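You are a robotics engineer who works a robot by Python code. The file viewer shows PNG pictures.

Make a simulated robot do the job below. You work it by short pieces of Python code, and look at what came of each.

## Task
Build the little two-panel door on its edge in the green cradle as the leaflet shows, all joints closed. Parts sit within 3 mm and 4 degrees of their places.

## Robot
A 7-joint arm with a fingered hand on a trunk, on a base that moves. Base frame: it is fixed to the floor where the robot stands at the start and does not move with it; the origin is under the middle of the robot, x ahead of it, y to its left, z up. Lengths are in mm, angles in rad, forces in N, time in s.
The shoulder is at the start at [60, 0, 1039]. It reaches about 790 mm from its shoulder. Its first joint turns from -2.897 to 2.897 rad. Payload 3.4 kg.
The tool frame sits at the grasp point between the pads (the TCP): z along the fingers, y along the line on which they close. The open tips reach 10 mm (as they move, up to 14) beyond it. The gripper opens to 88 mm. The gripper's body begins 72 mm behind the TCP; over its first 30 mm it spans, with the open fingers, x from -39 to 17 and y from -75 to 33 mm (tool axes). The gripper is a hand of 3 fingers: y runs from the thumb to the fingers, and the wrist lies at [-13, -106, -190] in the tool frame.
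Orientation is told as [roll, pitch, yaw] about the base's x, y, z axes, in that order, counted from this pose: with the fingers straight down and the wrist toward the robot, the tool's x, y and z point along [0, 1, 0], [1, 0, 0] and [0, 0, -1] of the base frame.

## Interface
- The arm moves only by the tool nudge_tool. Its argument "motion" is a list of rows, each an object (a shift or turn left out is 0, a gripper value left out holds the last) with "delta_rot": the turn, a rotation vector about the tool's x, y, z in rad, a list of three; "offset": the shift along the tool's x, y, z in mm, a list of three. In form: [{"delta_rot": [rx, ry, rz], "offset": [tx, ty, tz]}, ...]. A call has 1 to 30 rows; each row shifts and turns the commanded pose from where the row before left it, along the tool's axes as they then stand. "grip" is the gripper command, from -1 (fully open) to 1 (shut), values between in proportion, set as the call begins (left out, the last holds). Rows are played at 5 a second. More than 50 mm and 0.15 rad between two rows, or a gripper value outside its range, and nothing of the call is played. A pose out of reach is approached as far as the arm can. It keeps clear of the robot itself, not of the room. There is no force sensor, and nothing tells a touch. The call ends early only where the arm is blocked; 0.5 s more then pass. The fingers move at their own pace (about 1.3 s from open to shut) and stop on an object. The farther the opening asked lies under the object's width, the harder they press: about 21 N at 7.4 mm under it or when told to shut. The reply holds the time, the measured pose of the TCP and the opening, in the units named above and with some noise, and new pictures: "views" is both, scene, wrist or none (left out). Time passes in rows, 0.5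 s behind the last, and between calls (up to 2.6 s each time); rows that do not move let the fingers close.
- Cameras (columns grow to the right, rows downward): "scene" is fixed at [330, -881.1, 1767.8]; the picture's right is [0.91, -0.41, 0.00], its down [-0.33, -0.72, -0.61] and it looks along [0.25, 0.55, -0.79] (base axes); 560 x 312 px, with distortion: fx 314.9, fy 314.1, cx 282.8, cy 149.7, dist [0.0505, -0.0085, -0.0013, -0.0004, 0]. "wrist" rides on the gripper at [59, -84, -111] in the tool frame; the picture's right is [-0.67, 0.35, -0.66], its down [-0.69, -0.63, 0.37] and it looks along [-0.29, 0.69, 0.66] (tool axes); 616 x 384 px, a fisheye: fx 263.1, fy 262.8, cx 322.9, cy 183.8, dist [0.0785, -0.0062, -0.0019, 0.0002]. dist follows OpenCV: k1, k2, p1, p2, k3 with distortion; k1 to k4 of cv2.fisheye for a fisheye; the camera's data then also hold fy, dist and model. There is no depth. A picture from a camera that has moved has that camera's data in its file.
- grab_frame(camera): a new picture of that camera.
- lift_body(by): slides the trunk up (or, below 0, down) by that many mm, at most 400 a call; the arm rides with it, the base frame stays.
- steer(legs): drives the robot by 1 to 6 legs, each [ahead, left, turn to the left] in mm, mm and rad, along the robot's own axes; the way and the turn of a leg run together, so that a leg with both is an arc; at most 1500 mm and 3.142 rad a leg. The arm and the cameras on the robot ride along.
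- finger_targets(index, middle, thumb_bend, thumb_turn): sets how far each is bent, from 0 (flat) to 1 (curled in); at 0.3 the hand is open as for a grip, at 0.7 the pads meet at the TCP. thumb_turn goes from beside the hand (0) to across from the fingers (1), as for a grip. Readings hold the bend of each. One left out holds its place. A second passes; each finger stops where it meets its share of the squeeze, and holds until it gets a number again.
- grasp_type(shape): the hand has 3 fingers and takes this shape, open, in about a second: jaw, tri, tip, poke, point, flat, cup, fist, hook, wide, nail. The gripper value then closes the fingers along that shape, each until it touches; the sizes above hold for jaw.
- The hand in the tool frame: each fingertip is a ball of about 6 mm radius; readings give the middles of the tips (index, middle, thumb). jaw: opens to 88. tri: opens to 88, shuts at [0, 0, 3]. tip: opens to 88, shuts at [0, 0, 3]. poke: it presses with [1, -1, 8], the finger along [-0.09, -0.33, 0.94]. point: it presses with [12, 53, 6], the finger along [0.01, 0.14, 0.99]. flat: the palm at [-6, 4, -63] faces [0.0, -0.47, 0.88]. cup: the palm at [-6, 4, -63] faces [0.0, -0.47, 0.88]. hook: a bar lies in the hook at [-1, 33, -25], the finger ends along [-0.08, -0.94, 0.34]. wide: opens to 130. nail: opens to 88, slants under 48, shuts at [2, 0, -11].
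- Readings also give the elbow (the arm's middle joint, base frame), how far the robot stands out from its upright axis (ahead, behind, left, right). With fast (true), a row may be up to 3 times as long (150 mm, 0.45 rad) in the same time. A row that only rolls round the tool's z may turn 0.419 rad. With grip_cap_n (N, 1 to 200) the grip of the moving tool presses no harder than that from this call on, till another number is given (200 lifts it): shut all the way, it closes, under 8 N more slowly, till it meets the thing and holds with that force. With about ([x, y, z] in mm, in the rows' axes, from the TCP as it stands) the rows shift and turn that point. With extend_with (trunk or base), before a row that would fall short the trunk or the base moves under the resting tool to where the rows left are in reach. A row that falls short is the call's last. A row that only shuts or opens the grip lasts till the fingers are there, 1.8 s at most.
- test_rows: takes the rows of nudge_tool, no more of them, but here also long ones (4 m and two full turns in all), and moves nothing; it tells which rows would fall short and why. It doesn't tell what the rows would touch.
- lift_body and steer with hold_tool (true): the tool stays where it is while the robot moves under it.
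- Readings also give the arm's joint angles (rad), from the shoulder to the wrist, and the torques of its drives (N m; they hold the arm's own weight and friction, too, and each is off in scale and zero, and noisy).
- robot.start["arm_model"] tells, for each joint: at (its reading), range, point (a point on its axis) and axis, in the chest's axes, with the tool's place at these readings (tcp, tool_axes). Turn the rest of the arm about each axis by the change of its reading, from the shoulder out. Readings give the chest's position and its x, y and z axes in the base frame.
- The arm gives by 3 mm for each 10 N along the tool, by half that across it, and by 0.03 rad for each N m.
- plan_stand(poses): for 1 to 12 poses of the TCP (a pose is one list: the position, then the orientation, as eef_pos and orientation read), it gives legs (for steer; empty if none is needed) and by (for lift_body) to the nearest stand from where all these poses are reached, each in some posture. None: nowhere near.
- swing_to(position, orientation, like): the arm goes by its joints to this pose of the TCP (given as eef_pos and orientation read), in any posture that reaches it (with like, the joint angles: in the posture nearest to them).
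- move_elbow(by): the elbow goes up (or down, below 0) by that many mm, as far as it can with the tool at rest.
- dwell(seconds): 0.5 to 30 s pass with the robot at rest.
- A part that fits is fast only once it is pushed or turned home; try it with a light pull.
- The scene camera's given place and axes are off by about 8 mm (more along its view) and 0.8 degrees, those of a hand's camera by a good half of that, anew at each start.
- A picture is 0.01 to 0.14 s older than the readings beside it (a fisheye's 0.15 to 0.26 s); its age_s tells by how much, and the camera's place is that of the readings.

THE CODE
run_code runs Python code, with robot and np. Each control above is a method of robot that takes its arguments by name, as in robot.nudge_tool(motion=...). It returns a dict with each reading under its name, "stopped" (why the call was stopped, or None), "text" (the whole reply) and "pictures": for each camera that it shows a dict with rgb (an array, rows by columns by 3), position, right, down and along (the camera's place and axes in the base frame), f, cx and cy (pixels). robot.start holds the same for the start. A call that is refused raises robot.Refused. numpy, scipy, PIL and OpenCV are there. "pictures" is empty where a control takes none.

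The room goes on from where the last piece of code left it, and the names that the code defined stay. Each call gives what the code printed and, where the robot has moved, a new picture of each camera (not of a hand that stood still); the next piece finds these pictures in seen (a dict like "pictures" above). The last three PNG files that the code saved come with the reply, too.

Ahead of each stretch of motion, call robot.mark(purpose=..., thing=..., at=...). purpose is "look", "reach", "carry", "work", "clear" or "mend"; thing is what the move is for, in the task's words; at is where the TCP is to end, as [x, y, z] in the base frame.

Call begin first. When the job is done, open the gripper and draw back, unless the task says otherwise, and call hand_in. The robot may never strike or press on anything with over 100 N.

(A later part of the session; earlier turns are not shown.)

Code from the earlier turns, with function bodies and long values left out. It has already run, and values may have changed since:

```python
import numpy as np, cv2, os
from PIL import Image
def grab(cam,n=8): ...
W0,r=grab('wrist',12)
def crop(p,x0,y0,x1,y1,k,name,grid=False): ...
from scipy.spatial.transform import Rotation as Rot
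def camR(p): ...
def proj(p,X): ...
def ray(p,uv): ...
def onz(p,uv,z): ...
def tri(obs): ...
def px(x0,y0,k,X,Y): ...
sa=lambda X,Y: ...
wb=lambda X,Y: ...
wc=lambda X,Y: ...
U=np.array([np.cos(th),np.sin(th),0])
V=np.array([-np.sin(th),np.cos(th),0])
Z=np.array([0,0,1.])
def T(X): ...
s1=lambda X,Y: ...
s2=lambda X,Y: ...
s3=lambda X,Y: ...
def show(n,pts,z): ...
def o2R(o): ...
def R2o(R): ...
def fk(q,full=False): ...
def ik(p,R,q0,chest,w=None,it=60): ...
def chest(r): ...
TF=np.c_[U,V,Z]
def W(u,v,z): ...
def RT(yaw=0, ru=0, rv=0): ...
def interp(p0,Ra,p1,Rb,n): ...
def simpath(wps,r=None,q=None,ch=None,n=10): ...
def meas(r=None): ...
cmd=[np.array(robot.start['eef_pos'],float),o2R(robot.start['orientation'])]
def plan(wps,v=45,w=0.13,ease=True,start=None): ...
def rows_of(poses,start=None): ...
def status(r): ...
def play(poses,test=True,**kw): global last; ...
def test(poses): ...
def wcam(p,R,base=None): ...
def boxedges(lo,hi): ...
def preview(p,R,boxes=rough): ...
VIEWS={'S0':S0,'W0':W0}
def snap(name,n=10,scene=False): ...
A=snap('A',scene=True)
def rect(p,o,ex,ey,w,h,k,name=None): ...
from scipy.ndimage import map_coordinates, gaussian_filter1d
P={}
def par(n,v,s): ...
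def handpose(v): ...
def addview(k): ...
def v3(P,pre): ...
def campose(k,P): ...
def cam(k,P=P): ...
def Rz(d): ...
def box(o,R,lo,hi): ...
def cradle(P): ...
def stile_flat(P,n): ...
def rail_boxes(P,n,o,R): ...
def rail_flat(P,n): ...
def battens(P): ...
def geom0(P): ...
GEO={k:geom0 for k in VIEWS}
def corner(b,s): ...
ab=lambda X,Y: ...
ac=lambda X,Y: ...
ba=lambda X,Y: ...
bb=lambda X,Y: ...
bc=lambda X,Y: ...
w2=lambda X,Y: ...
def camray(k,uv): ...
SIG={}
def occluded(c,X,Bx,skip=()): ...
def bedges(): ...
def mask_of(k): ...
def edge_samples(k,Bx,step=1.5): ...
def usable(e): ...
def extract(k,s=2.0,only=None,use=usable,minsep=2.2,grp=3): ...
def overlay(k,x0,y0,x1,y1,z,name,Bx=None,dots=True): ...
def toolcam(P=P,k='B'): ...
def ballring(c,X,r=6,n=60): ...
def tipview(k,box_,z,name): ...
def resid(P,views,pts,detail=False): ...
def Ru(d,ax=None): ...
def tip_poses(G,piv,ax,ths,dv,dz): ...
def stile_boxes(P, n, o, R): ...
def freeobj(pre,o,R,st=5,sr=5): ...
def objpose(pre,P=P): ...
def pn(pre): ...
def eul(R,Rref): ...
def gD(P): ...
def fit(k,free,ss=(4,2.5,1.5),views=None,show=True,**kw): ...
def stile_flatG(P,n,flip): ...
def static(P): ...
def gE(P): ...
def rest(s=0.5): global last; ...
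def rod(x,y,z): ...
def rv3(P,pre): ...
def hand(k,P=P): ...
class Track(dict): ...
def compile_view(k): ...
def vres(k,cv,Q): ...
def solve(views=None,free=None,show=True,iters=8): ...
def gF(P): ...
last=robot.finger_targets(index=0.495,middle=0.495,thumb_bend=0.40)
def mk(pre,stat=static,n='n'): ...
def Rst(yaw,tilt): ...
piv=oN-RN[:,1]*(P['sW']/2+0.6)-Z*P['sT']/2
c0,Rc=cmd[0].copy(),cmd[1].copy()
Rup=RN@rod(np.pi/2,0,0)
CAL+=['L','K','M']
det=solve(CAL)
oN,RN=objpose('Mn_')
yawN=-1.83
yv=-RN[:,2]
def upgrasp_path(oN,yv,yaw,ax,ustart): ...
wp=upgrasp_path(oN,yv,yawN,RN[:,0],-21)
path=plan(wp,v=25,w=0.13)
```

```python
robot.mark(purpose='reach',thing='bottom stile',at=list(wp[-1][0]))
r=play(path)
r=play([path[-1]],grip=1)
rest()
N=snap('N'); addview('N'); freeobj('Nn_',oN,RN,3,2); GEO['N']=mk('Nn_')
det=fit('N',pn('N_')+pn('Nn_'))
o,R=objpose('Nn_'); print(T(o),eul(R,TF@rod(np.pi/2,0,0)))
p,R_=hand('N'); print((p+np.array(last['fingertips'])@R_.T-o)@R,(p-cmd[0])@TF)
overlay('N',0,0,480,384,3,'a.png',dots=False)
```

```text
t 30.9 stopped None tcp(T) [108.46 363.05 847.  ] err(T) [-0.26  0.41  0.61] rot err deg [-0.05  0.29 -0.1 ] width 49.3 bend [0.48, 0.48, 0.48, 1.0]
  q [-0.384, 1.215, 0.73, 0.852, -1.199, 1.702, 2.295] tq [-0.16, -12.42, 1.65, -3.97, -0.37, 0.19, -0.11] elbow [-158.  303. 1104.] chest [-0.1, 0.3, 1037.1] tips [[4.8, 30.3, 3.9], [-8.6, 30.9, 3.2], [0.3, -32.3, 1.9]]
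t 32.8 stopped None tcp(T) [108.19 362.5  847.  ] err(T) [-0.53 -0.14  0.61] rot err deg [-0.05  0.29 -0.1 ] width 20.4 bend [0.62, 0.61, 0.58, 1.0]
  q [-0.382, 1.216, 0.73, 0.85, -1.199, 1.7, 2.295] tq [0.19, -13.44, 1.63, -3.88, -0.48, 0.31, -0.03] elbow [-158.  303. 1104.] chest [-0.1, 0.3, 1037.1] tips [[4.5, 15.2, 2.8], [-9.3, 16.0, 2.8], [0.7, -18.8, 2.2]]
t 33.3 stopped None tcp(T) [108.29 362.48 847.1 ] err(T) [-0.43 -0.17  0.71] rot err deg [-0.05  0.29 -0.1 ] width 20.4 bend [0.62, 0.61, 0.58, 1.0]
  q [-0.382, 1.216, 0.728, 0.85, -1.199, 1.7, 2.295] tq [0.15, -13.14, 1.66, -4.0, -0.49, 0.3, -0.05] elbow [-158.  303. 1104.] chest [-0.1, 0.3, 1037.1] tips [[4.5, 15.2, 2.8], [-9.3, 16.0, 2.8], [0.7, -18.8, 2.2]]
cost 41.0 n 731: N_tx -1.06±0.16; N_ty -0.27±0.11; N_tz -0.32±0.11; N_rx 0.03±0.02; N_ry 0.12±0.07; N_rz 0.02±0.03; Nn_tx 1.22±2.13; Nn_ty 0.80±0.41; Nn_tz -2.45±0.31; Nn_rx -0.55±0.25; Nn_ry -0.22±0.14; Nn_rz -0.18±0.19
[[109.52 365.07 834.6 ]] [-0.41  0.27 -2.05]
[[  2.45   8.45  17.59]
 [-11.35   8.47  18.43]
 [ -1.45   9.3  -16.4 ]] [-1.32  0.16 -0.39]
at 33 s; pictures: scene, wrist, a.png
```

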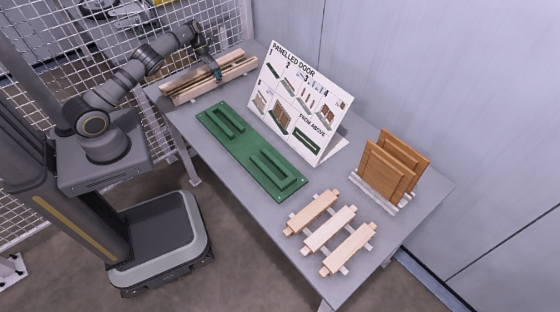

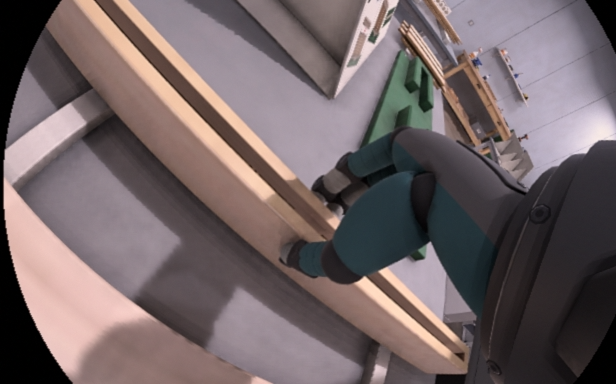

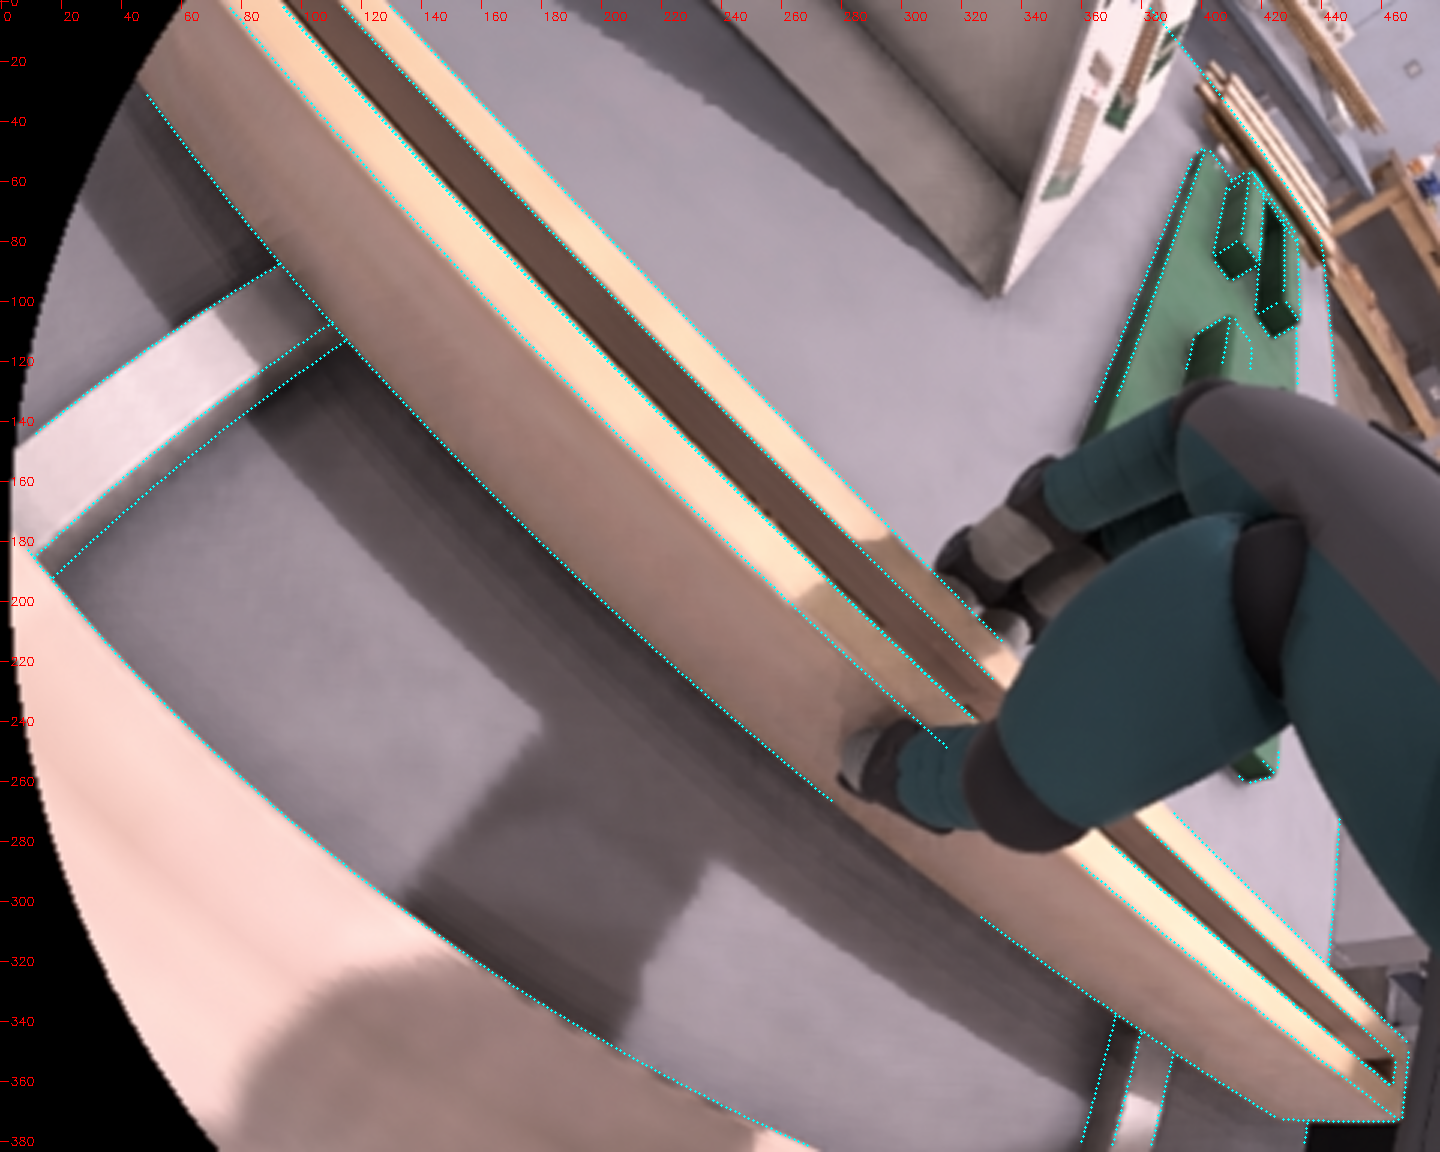

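```python
p0,R0_=hand('N'); o,R=objpose('Nn_'); o=o-0.8*Z; INH=(R0_.T@(o-p0),R0_.T@R); print(INH[0],np.degrees(Rot.from_matrix(INH[1]@(Rst(0,0).T@TF@rod(np.pi/2,0,0)).T).as_rotvec()))
def hand_for(o,R,inh): Rh=R@inh[1].T; return (o-Rh@inh[0],Rh)
def cradle_frame(P=P): return W(P['cu'],P['cv'],P['zt']+P['pt']),TF@Rz(P['cyaw'])
oc,Rc=cradle_frame(); RS=Rc@Rz(90)@rod(np.pi/2,0,0)   # stile upright in the cradle: x along v, y up
tgt=hand_for(oc+Z*(P['sW']/2+37),RS,INH); print(T(tgt[0]),eul(tgt[1],RT(0)))
tgt=(tgt[0],RT(P['cyaw']))
wp=[(cmd[0]+Z*30,cmd[1]),(W(70,280,925),RT(-60)),(W(10,70,915),RT(-14)),tgt]
path=plan(wp,v=38,w=0.11); test(path)
for p,R in path:
    o=p+R@INH[0]; x=(R@INH[1])[:,0]; print(T(o)[0].round(),T(o+220*x)[0].round(),T(o-220*x)[0].round())
```

```text
[ 2.13 -2.33 12.18] [-0.42  0.11  0.16]
[[ -0.35 -10.07 886.43]] [-0.11  0.42 -0.08]
18 rows: every row is in reach
fingertips at the last pose, as now bent (base frame): [[536.0, -130.0, 883.0], [541.0, -144.0, 883.0], [505.0, -145.0, 884.0]]
[111. 365. 849.] [331. 357. 849.] [-109.  373.  848.]
[109. 362. 877.] [329. 360. 877.] [-111.  364.  876.]
[101. 347. 894.] [320. 368. 894.] [-118.  326.  893.]
[ 93. 331. 903.] [309. 375. 903.] [-122.  288.  902.]
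[ 85. 315. 908.] [295. 381. 909.] [-125.  250.  908.]
[ 78. 300. 912.] [280. 387. 912.] [-124.  212.  911.]
[ 71. 284. 913.] [263. 392. 913.] [-121.  176.  912.]
[ 65. 268. 913.] [244. 395. 913.] [-115.  140.  912.]
[ 57. 248. 912.] [222. 393. 913.] [-108.  102.  912.]
[ 49. 224. 912.] [198. 385. 912.] [-101.   62.  911.]
[ 40. 196. 911.] [171. 373. 911.] [-92.  20. 910.]
[ 30. 166. 909.] [143. 355. 910.] [-82. -23. 909.]
[ 21. 133. 907.] [114. 332. 908.] [-71. -67. 907.]
[ 13.  99. 905.] [ 84. 307. 905.] [ -58. -110.  905.]
[  7.  66. 902.] [ 56. 280. 902.] [ -42. -149.  901.]
[  2.  32. 891.] [ 29. 250. 892.] [ -25. -187.  891.]
[ -1.   5. 880.] [  9. 225. 880.] [ -11. -214.  879.]
[ -3.  -8. 874.] [ -1. 212. 875.] [  -4. -228.  874.]
at 33 s; pictures: scene, wrist
```

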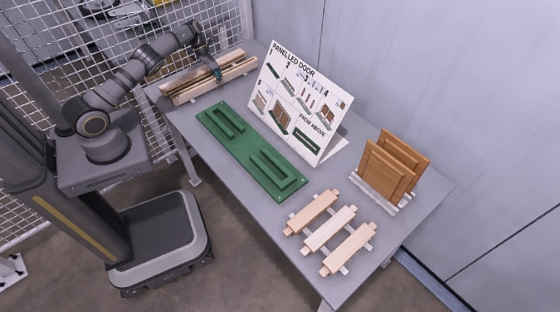

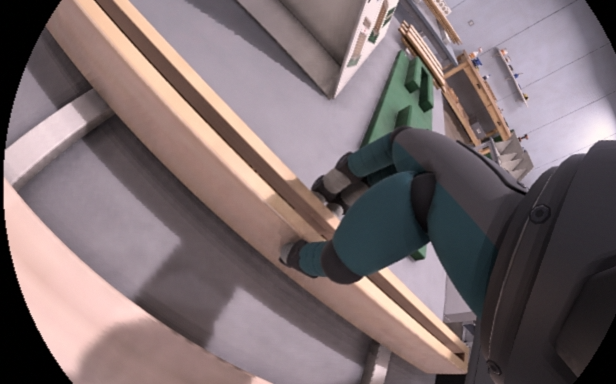

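```python
tgt2=(tgt[0]+12*Z,tgt[1])
wp=[(cmd[0]+Z*30,cmd[1]),(W(70,280,925),RT(-60)),(W(10,70,918),RT(-14)),tgt2]
path=plan(wp,v=38,w=0.11)
robot.mark(purpose='carry',thing='bottom stile',at=list(tgt[0]-37*Z))
r=play(path); rest()
O1=snap('O',scene=True); addview('O')
p,R=hand('O'); freeobj('On_',p+R@INH[0],R@INH[1],(2,2,2),2); GEO['O']=mk('On_')
overlay('O',0,0,616,384,2.5,'a.png')
```

```text
t 37.8 stopped None tcp(T) [ -1.84 -10.19 898.3 ] err(T) [-1.49 -0.13 -0.13] rot err deg [ 0.12  0.29 -0.19] width 20.3 bend [0.62, 0.61, 0.58, 1.0]
  q [1.426, 1.033, 1.347, 1.794, -1.021, 0.628, -0.079] tq [-0.69, -8.89, 5.38, -3.06, 0.1, -0.75, -0.02] elbow [-402.   26. 1168.] chest [0.9, -0.5, 1039.6] tips [[4.5, 15.2, 2.8], [-9.3, 16.0, 2.8], [0.7, -18.8, 2.2]]
t 38.3 stopped None tcp(T) [ -0.28 -10.23 898.2 ] err(T) [ 0.06 -0.16 -0.23] rot err deg [ 0.06  0.4  -0.13] width 20.3 bend [0.62, 0.61, 0.58, 1.0]
  q [1.422, 1.031, 1.346, 1.796, -1.021, 0.627, -0.075] tq [-0.31, -8.84, 5.57, -3.17, 0.12, -0.68, -0.03] elbow [-404.   25. 1170.] chest [1.0, -0.5, 1039.6] tips [[4.5, 15.2, 2.8], [-9.3, 16.0, 2.8], [0.7, -18.8, 2.2]]
at 38 s; pictures: scene, wrist, a.png
```

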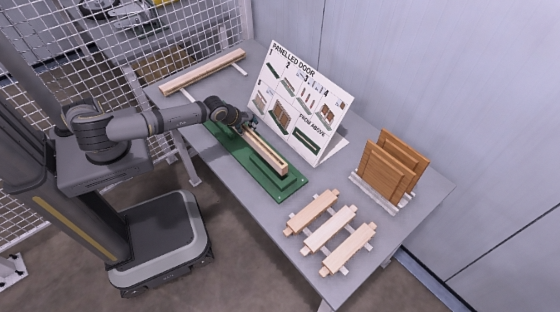

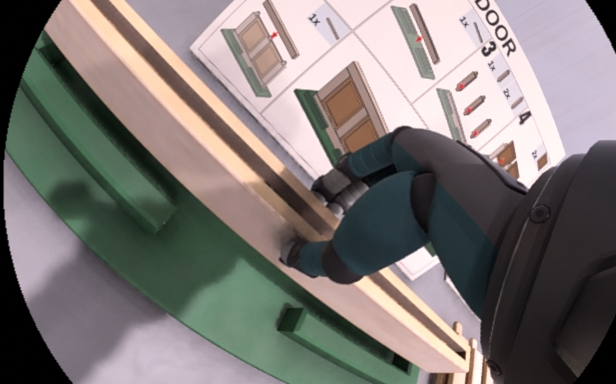

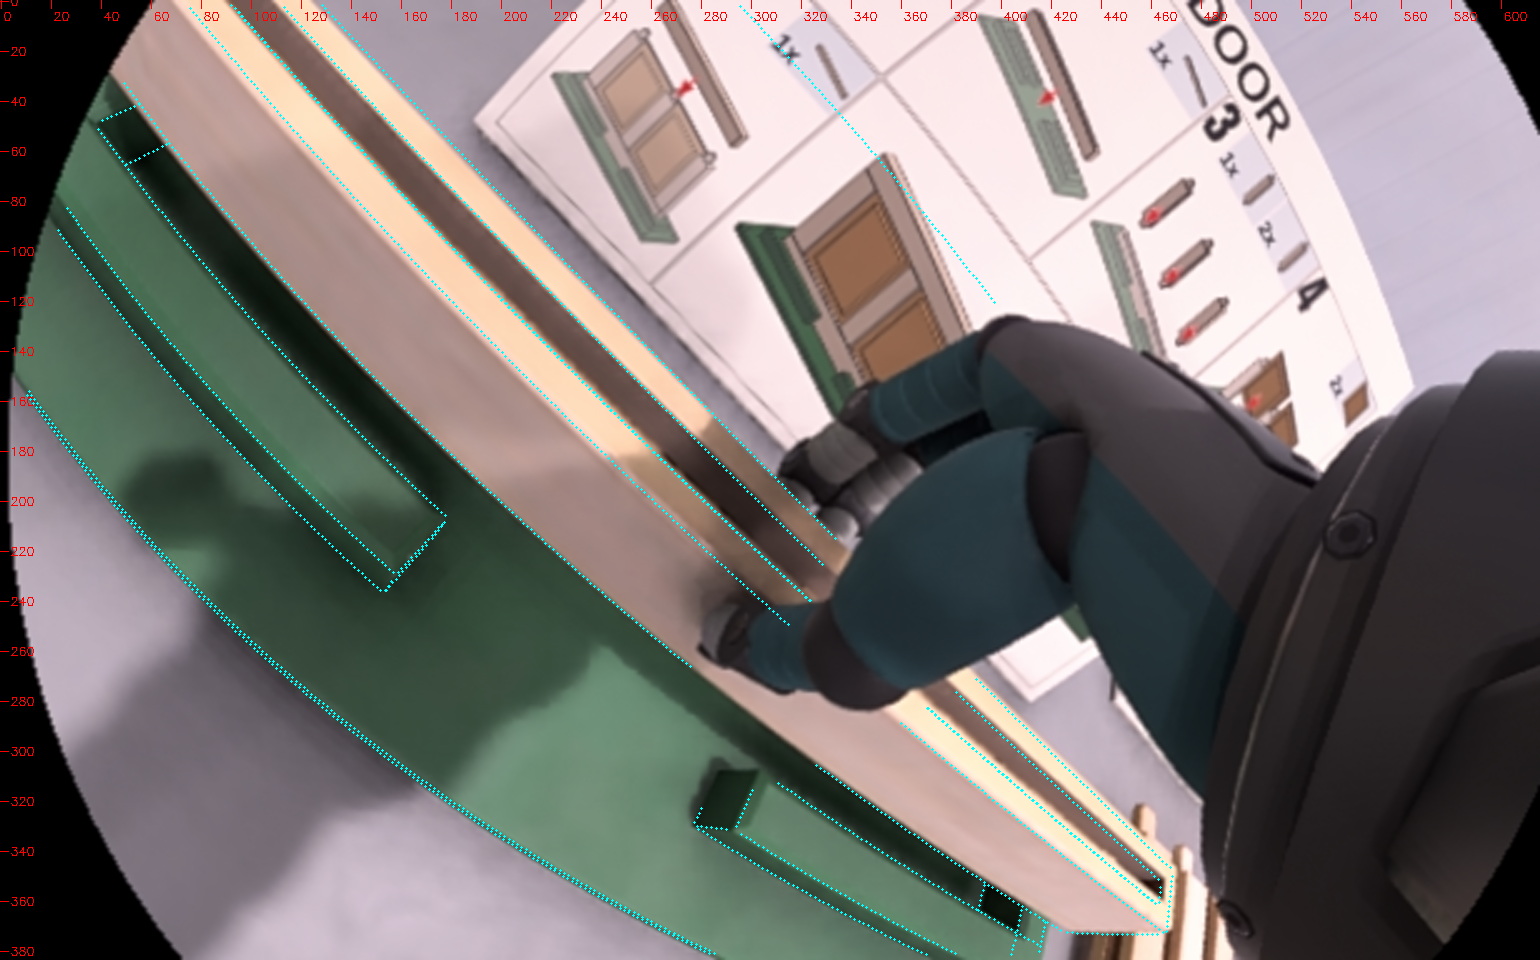

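```python
def addscene(k,g):
    v=VIEWS[k]; r=v['r']; cp,cR=chest(r); pts=cp+fk(r['joint angles'],True)[2]@cR.T; p,R=meas(r); c=cam(k)
    segs=[(pts[0],pts[1],80),(pts[1],pts[3],70),(pts[3],pts[5],62),(pts[5],p+R@[-11,-30,-90],55),(p+R@[-11,-10,-80],p+R@[0,35,-35],25),(p+R@[0,-35,-70],p+R@[0,-30,-20],18),(p+R@[0,35,-35],p+R@np.mean(r['fingertips'][:2],0),18),(p+R@[0,-30,-20],p+R@r['fingertips'][2],12),(p+R@[59,-84,-111],p+R@[20,-80,-130],25)]
    v['masks']=[]
    for a,b,rad in segs:
        uv=np.vstack([ballring(c,a,rad,16),ballring(c,b,rad,16)]); v['masks'].append(cv2.convexHull(uv.astype(np.float32))[:,0].round().astype(int))
    GEO[k]=g
addscene('SO',GEO['O'])
det=fit('O',pn('O_')+pn('On_'),views=['O','SO'],ss=(3,2,1.5))
CAL+=['N','O','SO']; det=solve(CAL)
def rel(pre,ref):
    o,R=objpose(pre); return (o-ref[0])@TF,eul(R,ref[1])
oc,Rc=cradle_frame(); RS=Rc@Rz(90)@rod(np.pi/2,0,0)
print(rel('On_',(oc+Z*P['sW']/2,RS)),[round(SIG[n],2) for n in pn('On_')], (hand('O')[0]-cmd[0])@TF)
overlay('SO',210,110,320,205,12,'a.png'); overlay('O',260,280,490,384,6.5,'b.png')
```

```text
cost 24.8 n 642: O_tx 0.64±0.17; O_ty -0.81±0.19; O_tz -0.48±0.14; O_rx 0.10±0.07; O_ry 0.02±0.14; O_rz 0.10±0.03; On_tx -0.60±0.54; On_ty -1.57±0.37; On_tz 1.48±0.28; On_rx 1.89±0.29; On_ry 0.01±0.09; On_rz -0.72±0.11
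cost 533.0 n 10535: zt 800.46±0.20; tu -161.60±0.45; tyaw -0.46±0.05; cu -2.77±0.34; cv -7.67±0.39; cyaw -0.26±0.04; pa 69.38±0.11; pb 269.24±0.30; pt 14.23±0.12; wi 14.95±0.10; li 220.45±0.30; wt 20.71±0.15; wte 23.41±0.30; g 59.99±0.14; wh 23.34±0.09; sa 53.92±0.25; sb 254.55±0.36; sh 0.06±0.34; sL 439.63±0.68; sW 45.09±0.09; sT 26.71±0.08; bh 10.70±0.09; nu 106.47±0.60; nv 375.91±0.30; nyaw -0.36±0.05; fu 107.19±0.60; fv 466.74±0.35; fyaw -0.36±0.04; rL 188.17±0.67; rW 44.06±0.50; tl 24.00±5.00; tw 22.00±5.00; tt 8.00±2.00; r1u -13.99±0.64; r1v -376.46±0.85; r1yaw 0.01±0.33; r2u -14.42±0.77; r2v -456.27±1.02; r2yaw -0.33±0.39; r3u -15.07±0.79; r3v -536.20±1.14; r3yaw -0.11±0.37; b1u -31.08±0.37; b2u 248.48±0.39; bw 17.60±0.06; bv0 336.56±0.29; bv1 515.00±10.00; wtx -3.26±0.31; wrx -0.15±0.06; stx 2.00±2.61; srx -0.13±0.11; wty -1.31±0.33; wry 0.68±0.06; sty -0.21±1.57; sry 0.03±0.12; wtz -1.08±0.32; wrz -0.31±0.06; stz 0.74±3.25; srz 0.02±0.08; gw 9.77±0.07; ge 11.60±0.29
(array([ 1.86,  0.33, 46.91]), array([-0.46,  1.81, -0.24])) [np.float64(0.83), np.float64(0.45), np.float64(0.44), np.float64(0.3), np.float64(0.11), np.float64(0.12)] [ 0.59  0.22 -0.9 ]
at 38 s; pictures: a.png, b.png
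```

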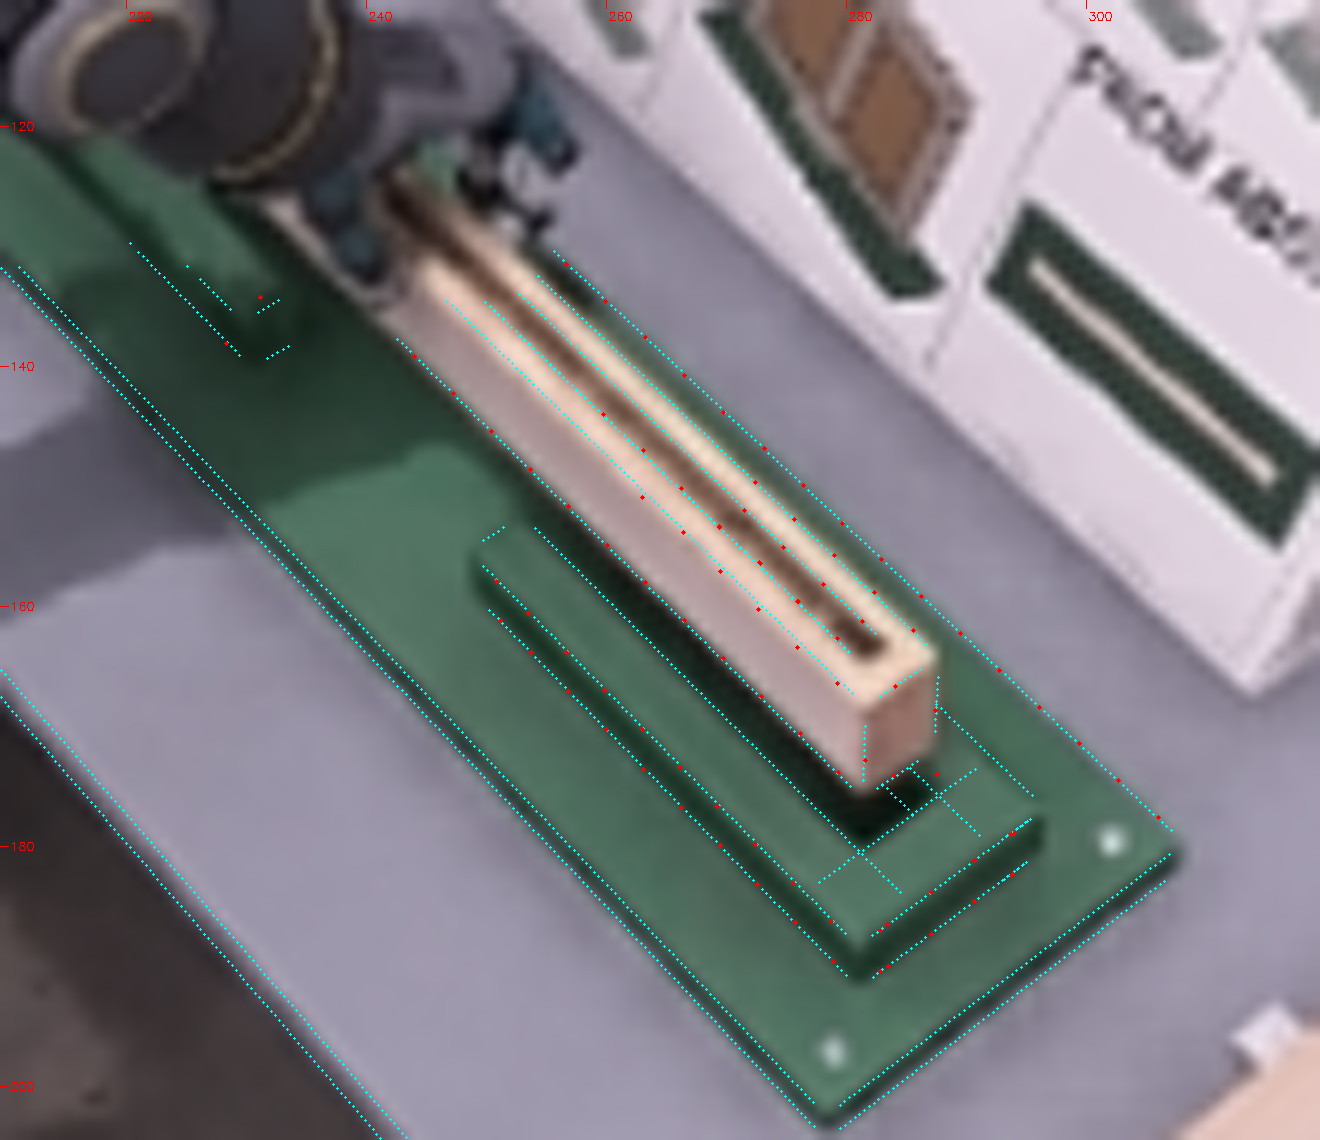

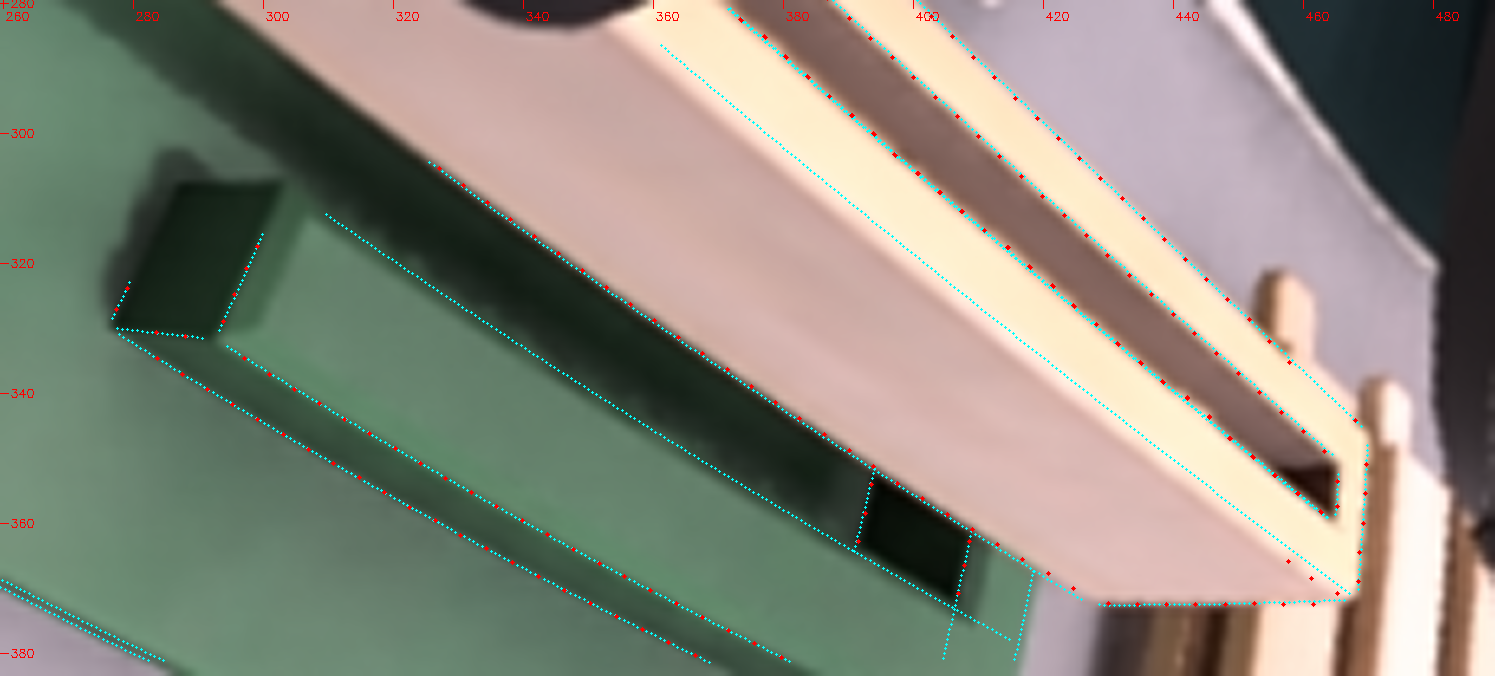

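```python
Rn=Rot.from_rotvec(np.radians(TF@[0.35,-0.5,0.22])).as_matrix()@cmd[1]
c1=cmd[0]-0.9*U-0.3*V
path=plan([(c1-14*Z,Rn),(c1-31*Z,Rn)],v=7)
r=play(path); rest()
Q1=snap('Q',scene=True); addview('Q')
p0,R0_=hand('O'); o,R=objpose('On_'); INH=(R0_.T@(o-p0),R0_.T@R)
p,R=hand('Q'); freeobj('Qn_',p+R@INH[0],R@INH[1],(2,2,2),2); GEO['Q']=mk('Qn_'); addscene('SQ',GEO['Q'])
det=fit('Q',pn('Q_')+pn('Qn_'),views=['Q','SQ'],ss=(3,2,1.5))
print(rel('Qn_',(oc+Z*P['sW']/2,RS)),(hand('Q')[0]-cmd[0])@TF)
def prof(k,uv0,uv1,n=200,w=6):
    uv0=np.array(uv0,float); uv1=np.array(uv1,float); d=uv1-uv0; t=np.array([-d[1],d[0]])/np.linalg.norm(d)
    S=uv0+np.linspace(0,1,n)[:,None,None]*d+np.arange(-w,w+1)[None,:,None]*t
    return np.stack([map_coordinates(VIEWS[k]['rgb'][...,c],[S[...,1],S[...,0]],order=3).mean(1) for c in range(3)],-1)
import matplotlib; matplotlib.use('Agg'); import matplotlib.pyplot as plt
fig,axs=plt.subplots(2,1,figsize=(15,9))
for k in 'NOQ':
    axs[0].plot(np.linspace(0,100,200),prof(k,(165,190),(235,119))[:,1],label=k); axs[1].plot(np.linspace(0,80,200),prof(k,(378,362),(424,297),w=3)[:,1])
axs[0].legend(); plt.savefig('a.png')
```

```text
t 40.2 stopped None tcp(T) [  0.33  -9.58 867.9 ] err(T) [1.57 0.79 0.47] rot err deg [0.05 0.56 0.06] width 20.3 bend [0.62, 0.61, 0.58, 1.0]
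  q [1.403, 1.084, 1.283, 1.808, -1.084, 0.565, -0.065] tq [-0.3, -8.4, 5.57, -2.84, 0.08, -0.76, -0.06] elbow [-400.   16. 1155.] chest [-0.5, -0.0, 1040.4] tips [[4.5, 15.2, 2.8], [-9.3, 16.0, 2.8], [1.5, -18.4, 2.4]]
t 40.7 stopped None tcp(T) [  0.17  -9.74 867.8 ] err(T) [1.42 0.63 0.37] rot err deg [0.05 0.56 0.06] width 20.3 bend [0.62, 0.61, 0.58, 1.0]
  q [1.403, 1.084, 1.283, 1.808, -1.084, 0.565, -0.065] tq [-0.18, -8.83, 5.71, -2.95, 0.14, -0.67, -0.04] elbow [-400.   16. 1155.] chest [-0.5, -0.0, 1040.4] tips [[4.5, 15.2, 2.8], [-9.3, 16.0, 2.8], [1.5, -18.4, 2.4]]
cost 41.2 n 574: Q_tx -0.65±0.26; Q_ty 0.63±0.31; Q_tz -0.42±0.48; Q_rx -0.06±0.14; Q_ry -0.06±0.16; Q_rz 0.03±0.05; Qn_tx -0.43±0.79; Qn_ty 0.45±0.58; Qn_tz -1.04±0.35; Qn_rx -1.26±0.31; Qn_ry -0.14±0.12; Qn_rz -0.16±0.18
(array([ 0.84,  0.08, 17.62]), array([-0.39,  0.2 , -0.01])) [ 0.98  1.44 -0.09]
Traceback (most recent call last):
  File "code46", line 15, in <module>
    import matplotlib; matplotlib.use('Agg'); import matplotlib.pyplot as plt
    ^^^^^^^^^^^^^^^^^
ModuleNotFoundError: No module named 'matplotlib'
at 41 s; pictures: scene, wrist
```

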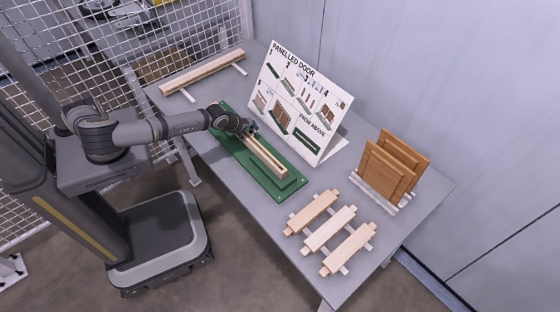

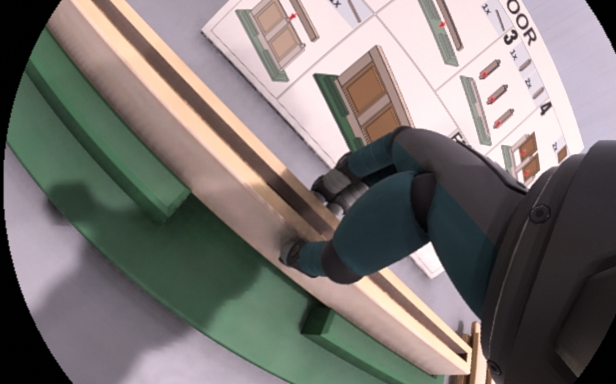

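```python
path=plan([(cmd[0]-20*Z-0.5*U,cmd[1])],v=7)
r=play(path); rest()
R1=snap('R',scene=True); addview('R')
freeobj('Rn_',oc+Z*P['sW']/2,RS,(2,2,2),2); GEO['R']=mk('Rn_'); addscene('SR',GEO['R'])
det=fit('R',pn('R_')+pn('Rn_'),views=['R','SR'],ss=(3,2,1.5))
print(rel('Rn_',(oc+Z*P['sW']/2,RS)),(hand('R')[0]-cmd[0])@TF)
def plot(series,name,w=1500,h=420):
    ims=[]
    for ss in series:
        im=np.full((h,w,3),255,np.uint8); xs=np.concatenate([s[0] for s in ss]); ys=np.concatenate([s[1] for s in ss]); x0,x1,y0,y1=xs.min(),xs.max(),ys.min(),ys.max()
        stp=10**np.floor(np.log10((x1-x0)/4)); stp=stp/2 if (x1-x0)/stp<12 else stp
        for x in np.arange(np.ceil(x0/stp)*stp,x1,stp):
            X=int((x-x0)/(x1-x0)*(w-1)); cv2.line(im,(X,0),(X,h),(220,220,220),1); cv2.putText(im,'%g'%round(x,3),(X+2,h-4),0,0.45,(0,0,0))
        for (x,y),col in zip(ss,[(255,0,0),(0,150,0),(0,0,255),(200,0,200),(0,0,0)]):
            cv2.polylines(im,[np.c_[(x-x0)/(x1-x0)*(w-1),(h-20)-(y-y0)/(y1-y0+1e-9)*(h-30)].round().astype(np.int32)],False,col,1)
        cv2.putText(im,'%.1f..%.1f'%(y0,y1),(4,14),0,0.45,(0,0,0)); ims.append(im)
    Image.fromarray(np.vstack(ims)).save(name)
plot([[(np.linspace(0,100,200),prof(k,(165,190),(235,119))[:,1]) for k in 'NOQR'],[(np.linspace(0,80,200),prof(k,(378,362),(424,297),w=3)[:,1]) for k in 'NOQR']],'a.png')
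```

```text
t 41.9 stopped None tcp(T) [ -1.54 -10.59 849.8 ] err(T) [ 0.21 -0.23  2.37] rot err deg [0.05 0.44 0.06] width 20.3 bend [0.62, 0.61, 0.58, 1.0]
  q [1.384, 1.101, 1.234, 1.81, -1.108, 0.522, -0.058] tq [-0.05, -7.96, 3.85, -1.9, -0.06, -0.32, -0.07] elbow [-399.   15. 1148.] chest [-0.9, 0.1, 1040.5] tips [[4.5, 15.2, 2.8], [-9.3, 16.0, 2.8], [1.5, -18.4, 2.4]]
t 42.4 stopped None tcp(T) [ -1.63 -10.57 849.8 ] err(T) [ 0.12 -0.2   2.37] rot err deg [-0.01  0.44  0.05] width 20.3 bend [0.62, 0.61, 0.58, 1.0]
  q [1.384, 1.1, 1.234, 1.81, -1.108, 0.52, -0.058] tq [-0.33, -8.0, 3.97, -1.87, 0.06, -0.16, -0.08] elbow [-399.   15. 1148.] chest [-0.9, 0.1, 1040.4] tips [[4.5, 15.2, 2.8], [-9.3, 16.0, 2.8], [1.5, -18.4, 2.4]]
cost 50.4 n 730: R_tx 0.64±0.06; R_ty 0.49±0.06; R_tz -1.02±0.11; R_rx 0.18±0.06; R_ry -0.02±0.08; R_rz 0.11±0.03; Rn_tx -0.11±0.81; Rn_ty 0.96±0.36; Rn_tz -0.60±0.26; Rn_rx -1.33±0.25; Rn_ry 0.34±0.10; Rn_rz 0.17±0.13
(array([-0.6 , -0.11,  0.96]), array([ 0.17, -1.33,  0.34])) [0.78 0.3  1.58]
at 42 s; pictures: scene, wrist, a.png
```

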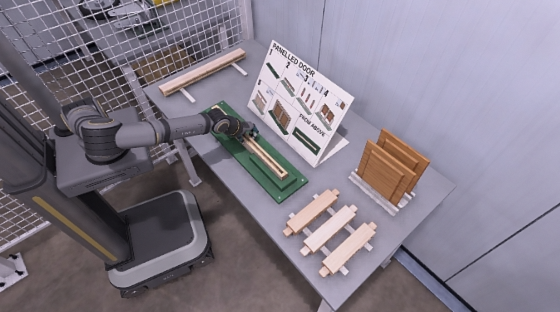

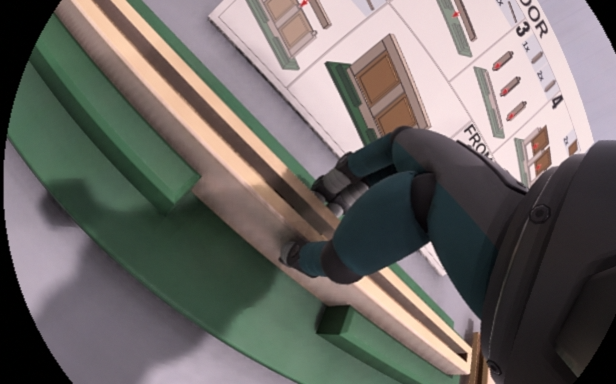

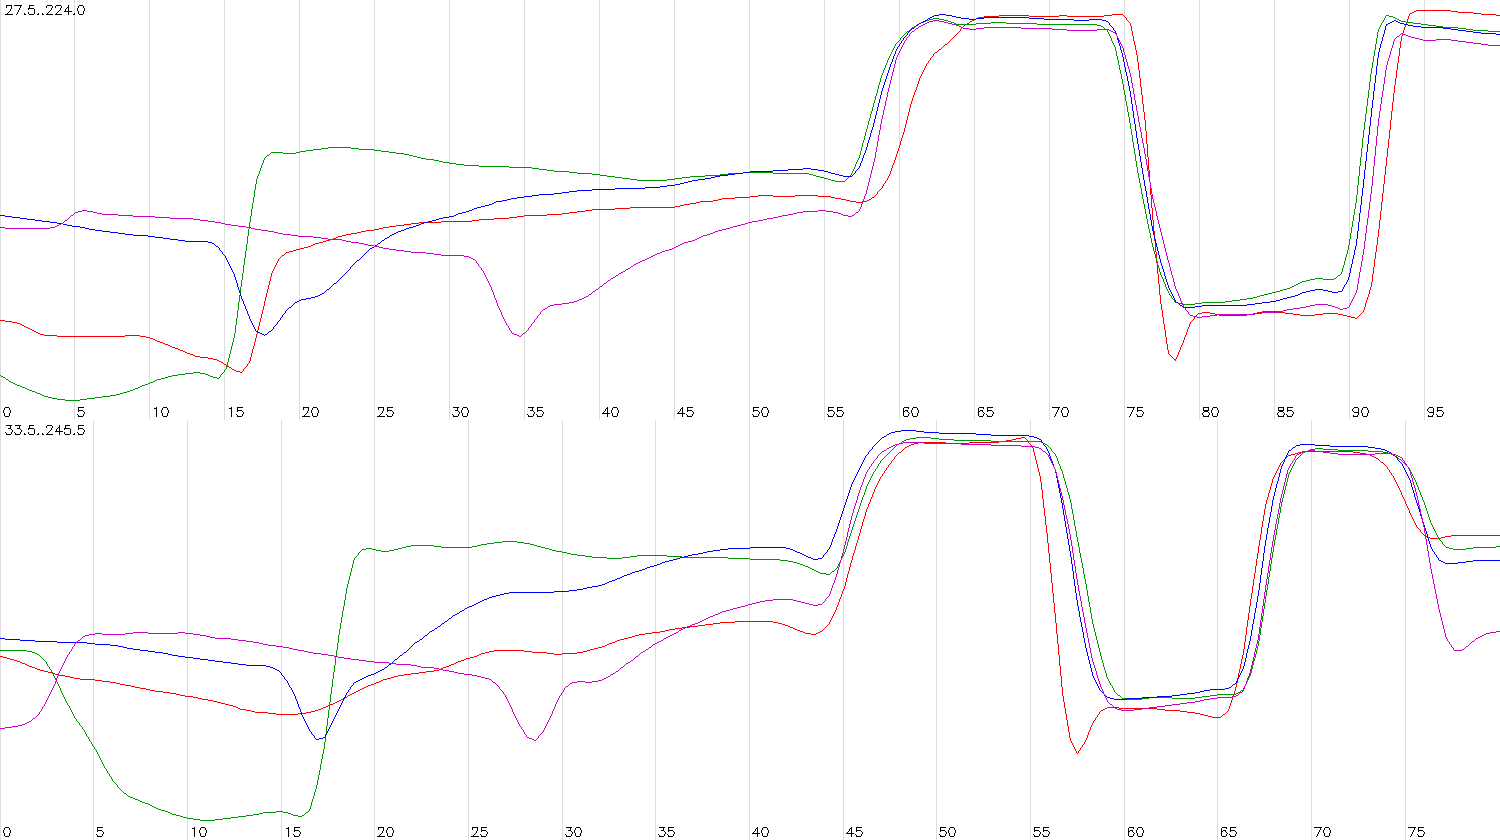

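```python
c=cam('S0'); f5=lambda X,Y:px(0,60,5,X,Y)
for z in (850,865,880):
    print(z,onz(c,[f5(738,497),f5(672,235),f5(288,640)],z).round()[:,:2].tolist())
for z in (760,780,800,820):
    print(z,onz(c,[f5(766,545),f5(345,688)],z).round()[:,:2].tolist())
print(last['stands out'],last['trunk travel left (down, up)'],last['robot x, y, heading'])
def RH(t,yaw=-90): return RT(yaw,0,-t)   # hand tilted t deg, pointing toward +u
print(RH(90).T@TF)
def chest_at(u,v,z,hd): return (W(u,v,z),TF@Rz(hd))
q0=np.array(last['joint angles'])
for (u,v,z,hd) in ((-490,-110,1040,0),(-490,-110,1040,-16),(-510,-150,1000,0)):
    ch=chest_at(u,v,z,hd); print('base',u,v,z,hd)
    q=simpath([(W(-14,-376,900),RT(-90)),(W(-14,-376,828),RT(-90)),(W(-30,-300,1000),RH(45)),(W(-3,189,1000),RH(90)),(W(-3,189,953),RH(90)),(W(-80,100,980),RH(80)),(W(-14,-456,828),RT(-90)),(W(-30,-300,1000),RH(45)),(W(-3,-8,953),RH(90)),(W(-14,-536,828),RT(-90)),(W(-30,-400,1000),RH(45)),(W(-3,-205,953),RH(90))],q=q0,ch=ch)
```

```text
850 [[168.0, -79.0], [168.0, 209.0], [-117.0, -77.0]]
865 [[170.0, -93.0], [170.0, 191.0], [-109.0, -90.0]]
880 [[173.0, -106.0], [173.0, 173.0], [-102.0, -104.0]]
760 [[163.0, -56.0], [-126.0, -58.0]]
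780 [[166.0, -72.0], [-117.0, -74.0]]
800 [[169.0, -88.0], [-108.0, -90.0]]
820 [[173.0, -105.0], [-99.0, -107.0]]
[573.0, 245.0, 238.0, 297.0] [-512.0, 78.0] [3.8, 2.4, 0.003]
[[ 0.  0.  1.]
 [ 0. -1.  0.]
 [ 1. -0. -0.]]
base -490 -110 1040 0
q [ 0.83  0.61  0.57  1.67 -1.15  1.04  1.87] err 0.1 elbow [-298. -224. 1237.] wrist [ -27. -270. 1090.]
q [ 0.77  0.76  0.49  1.68 -1.29  0.96  2.04] err 0.1 elbow [-273. -238. 1208.] wrist [ -27. -270. 1018.]
q [ 0.86 -0.1   0.53  2.37 -1.67  0.36  3.  ] err 11.3 elbow [-413. -101. 1302.] wrist [-173. -194. 1125.]
q [-0.23  1.6   1.4   1.57 -2.86  2.01  3.  ] err 280.3 elbow [-184.  -17. 1027.] wrist [-221.  288.  973.]
q [-0.23  1.7   1.35  1.55 -2.86  2.01  3.  ] err 241.4 elbow [-186.  -19.  999.] wrist [-226.  282.  926.]
q [-0.07  1.71  1.41  2.41 -2.86  2.01  3.  ] err 436.8 elbow [-175.  -60.  998.] wrist [-400.  157.  989.]
q [ 1.34  1.47  1.41  1.48 -2.1   1.53  1.76] err 374.7 elbow [-336. -355. 1060.] wrist [ -27. -350. 1018.]
q [ 1.7   1.43  1.85  2.37 -2.24  1.58  2.5 ] err 0.0 elbow [-429. -369. 1086.] wrist [-173. -194. 1125.]
q [ 0.57  1.63  1.19  2.37 -2.86  2.01  3.  ] err 289.9 elbow [-194. -224. 1011.] wrist [-243.   75.  934.]
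q [ 1.3   1.48  1.37  1.17 -2.06  1.37  1.54] err 201.6 elbow [-326. -351. 1057.] wrist [ -27. -430. 1018.]
q [ 1.88  1.42  1.8   2.19 -2.22  1.28  2.28] err 0.0 elbow [-475. -364. 1088.] wrist [-173. -294. 1125.]
q [ 1.51  1.55  1.18  2.57 -2.86  1.72  3.  ] err 252.1 elbow [-382. -368. 1033.] wrist [-214. -117.  952.]
base -490 -110 1040 -16
q [ 0.58  0.62  0.66  1.69 -1.19  1.09  1.92] err 0.1 elbow [-302. -245. 1236.] wrist [ -27. -270. 1090.]
q [ 0.52  0.78  0.58  1.7  -1.33  1.02  2.09] err 0.1 elbow [-276. -259. 1206.] wrist [ -27. -270. 1018.]
q [ 0.69 -0.12  0.69  2.38 -1.6   0.39  3.  ] err 7.2 elbow [-417. -109. 1302.] wrist [-173. -194. 1125.]
q [-0.58  1.6   1.4   1.46 -2.86  2.01  3.  ] err 234.5 elbow [-193.  -18. 1028.] wrist [-217.  289.  974.]
q [-0.58  1.7   1.36  1.44 -2.86  2.01  3.  ] err 225.5 elbow [-195.  -19. 1000.] wrist [-221.  284.  927.]
q [-0.38  1.7   1.43  2.27 -2.86  2.01  3.  ] err 398.7 elbow [-179.  -66. 1001.] wrist [-381.  172.  988.]
q [ 1.05  1.48  1.42  1.52 -2.1   1.56  1.8 ] err 362.0 elbow [-336. -371. 1060.] wrist [ -27. -350. 1018.]
q [ 1.37  1.43  1.86  2.38 -2.24  1.63  2.53] err 0.0 elbow [-418. -385. 1087.] wrist [-173. -194. 1125.]
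q [ 0.22  1.65  1.2   2.31 -2.86  2.01  3.  ] err 290.0 elbow [-189. -223. 1008.] wrist [-243.   75.  932.]
q [ 1.03  1.49  1.4   1.23 -2.09  1.41  1.58] err 206.7 elbow [-331. -369. 1055.] wrist [ -27. -430. 1018.]
q [ 1.56  1.45  1.82  2.22 -2.24  1.36  2.29] err 0.0 elbow [-469. -384. 1079.] wrist [-173. -294. 1125.]
q [ 1.14  1.54  1.18  2.57 -2.86  1.78  3.  ] err 250.1 elbow [-361. -380. 1036.] wrist [-216. -116.  953.]
base -510 -150 1000 0
q [ 0.77  0.57  0.65  1.6  -1.09  1.18  1.85] err 0.1 elbow [-317. -250. 1204.] wrist [ -27. -270. 1090.]
q [ 0.72  0.71  0.58  1.65 -1.21  1.09  2.01] err 0.1 elbow [-294. -262. 1180.] wrist [ -27. -270. 1018.]
q [ 0.9  -0.18  0.69  2.27 -1.2   0.45  2.66] err 0.0 elbow [-445. -120. 1261.] wrist [-173. -194. 1125.]
q [ 1.44 -1.47  1.57  1.2   0.03  1.14  3.  ] err 47.4 elbow [-450.  111. 1028.] wrist [-193.  289. 1044.]
q [ 1.43 -1.47  1.62  1.22  0.05  1.12  3.  ] err 73.7 elbow [-452.  111. 1026.] wrist [-195.  289. 1028.]
q [ 1.01 -1.47  1.62  1.86  0.05  0.93  3.  ] err 65.6 elbow [-558.   88. 1026.] wrist [-269.  206. 1005.]
q [ 2.86 -1.07  2.04  1.49  0.46  0.71  0.9 ] err 9.4 elbow [-214. -114. 1112.] wrist [ -24. -344. 1018.]
q [ 1.67 -0.69  1.25  2.27  0.59  0.25  1.15] err 0.0 elbow [-401.    3. 1208.] wrist [-173. -194. 1125.]
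q [ 1.21 -1.47  1.67  2.05  0.18  0.5   3.  ] err 72.8 elbow [-509.  104. 1024.] wrist [-199.  106.  983.]
q [ 2.86 -1.47  1.63  1.28  1.17  0.96  0.51] err 107.0 elbow [-190. -111. 1025.] wrist [   6. -354. 1021.]
q [ 2.28 -1.11  1.31  2.15  1.71  0.73  0.19] err 63.2 elbow [-274.    2. 1124.] wrist [-173. -294. 1125.]
q [ 1.49 -1.47  1.74  2.43  2.86  0.18  0.5 ] err 101.8 elbow [-437.  111. 1022.] wrist [-196.  -78.  960.]
at 42 s; pictures: none, as the robot has not moved
```

```python
def emu(wps,u,v,hd,dz=0,n=3):
    # poses as they would lie for the arm if the robot stood at (u,v) with table heading hd
    cp,cR=chest(last); Rb=TF@Rz(hd); pb=W(u,v,cp[2]+dz); M=Rz(np.degrees(np.arctan2(cR[1,0],cR[0,0])))@Rb.T
    out=[(cp+M@(p-pb),M@R) for p,R in wps]
    r=robot.test_rows(motion=rows_of(out)); return r
def seq(yaw):
    s=[]
    for vp,vt in ((-376,189),(-456,-8),(-536,-205)):
        s+=[(W(-14,vp,900),RT(yaw)),(W(-14,vp,828),RT(yaw)),(W(-20,(vp+vt)/2,1000),RH(45,yaw)),(W(-3,vt,1000),RH(90,yaw)),(W(-3,vt,953),RH(90,yaw)),(W(-40,vt,970),RH(80,yaw))]
    return s
for yaw,u,v,hd in ((90,-490,-330,0),(90,-490,-330,-16),(-90,-490,-110,0),(-90,-490,-110,-16)):
    try:
        r=emu([(W(-14,v-150,950),RT(yaw/2))]+seq(yaw),u,v,hd); print(yaw,u,v,hd,r['text'],'\n')
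    except Exception as e: print(e)
print(r.keys())
```

```text
90 -490 -330 0 would fall short: row 19 (row 19: joint 4 at its end (1 is at the shoulder); short by 29.0 mm and 0.122 rad; the last pose is in reach with the trunk moved by -150.0 mm; with extend_with the robot looks for a place from which the rows are in reach)
fingertips at the last pose, as now bent (base frame): [[451.0, 141.0, 965.0], [454.0, 142.0, 978.0], [451.0, 107.0, 969.0]] 

90 -490 -330 -16 would fall short: row 19 (row 19: joint 4 at its end (1 is at the shoulder); short by 25.0 mm and 0.105 rad; the last pose is in reach with the trunk moved by -150.0 mm; with extend_with the robot looks for a place from which the rows are in reach)
fingertips at the last pose, as now bent (base frame): [[395.0, 260.0, 965.0], [397.0, 261.0, 979.0], [404.0, 227.0, 969.0]] 

-90 -490 -110 0 would fall short: row 8, 9, 10, 11, 12, 13, 14, 15, 16, 17, 18, 19 (row 8: the arm would meet the robot's body; short by 649.0 mm and 1.396 rad; the last pose is in reach with the trunk moved by -200.0 mm; with extend_with the robot looks for a place from which the rows are in reach)
fingertips at the last pose, as now bent (base frame): [[453.0, -109.0, 974.0], [451.0, -110.0, 961.0], [451.0, -75.0, 971.0]] 

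-90 -490 -110 -16 would fall short: row 5, 6, 7, 8, 11, 12, 13, 14, 19 (row 5: the arm would meet the robot's body; short by 253.0 mm and 0.716 rad; the last pose is in reach with the trunk moved by -200.0 mm; with extend_with the robot looks for a place from which the rows are in reach)
fingertips at the last pose, as now bent (base frame): [[466.0, 20.0, 974.0], [464.0, 18.0, 961.0], [455.0, 52.0, 971.0]] 

dict_keys(['stopped', 'text', 'would fall short', 'fingertips at the last pose, as now bent (base frame)', 'pictures'])
at 42 s; pictures: scene, wrist
```

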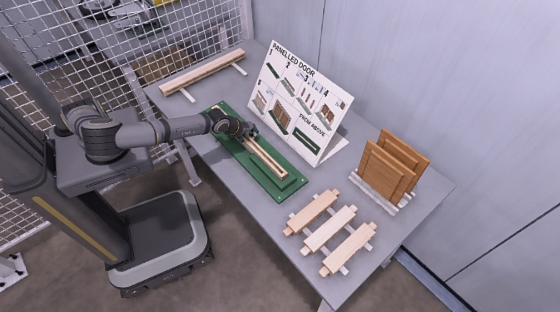

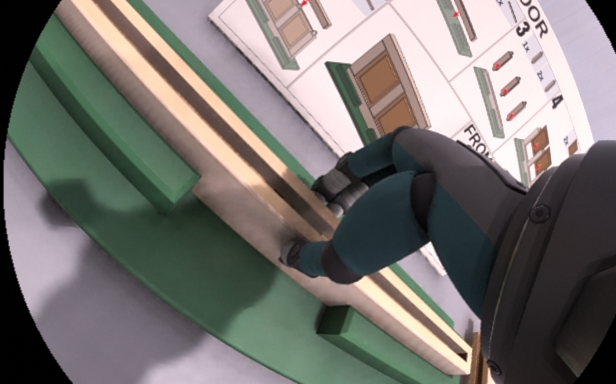

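```python
def gam(v,g=0.7): 
    q=dict(v); q['rgb']=255*(np.clip(v['rgb'],0,255)/255)**g; return q
i1=crop(W0,315,165,385,225,11,'a.png',10); i2=crop(A,380,225,450,285,11,'a.png',10)
i3=crop(VIEWS['N'],390,15,460,75,11,'a.png',10); i4=crop(VIEWS['R'],430,310,500,370,11,'a.png',10)
Image.fromarray(np.vstack([np.hstack([i1,i2]),np.hstack([i3,i4])])).save('a.png')
print(T(onz(cam('W0'),[(752/3,822/3),(1022/3,1003/3),(1345/3,1053/3),(1345/3,862/3)],0)))
print(T(onz(cam('A'),[(925/2.5,770/2.5)],0)),T(onz(cam('B'),[(997/2.5,830/2.5)],0)))
ims=[]
for n in ('r1','r2','r3'):
    b=geom0(P)[n]; ims.append(rect(cam('S0'),corner(b,(-1,-1,1))-10*b[1][:,0]+8*Z,b[1][:,0],-Z,210,44,6))
Image.fromarray(np.vstack(ims)).save('b.png')
```

```text
[[ -110.44  -582.79     0.  ]
 [ -293.28 -1277.7      0.  ]
 [ -302.34 -2913.83     0.  ]
 [  417.86 -2960.02     0.  ]]
[[ -296.4  -1273.76     0.  ]] [[-1458.55  -294.3      0.  ]]
at 42 s; pictures: a.png, b.png
```

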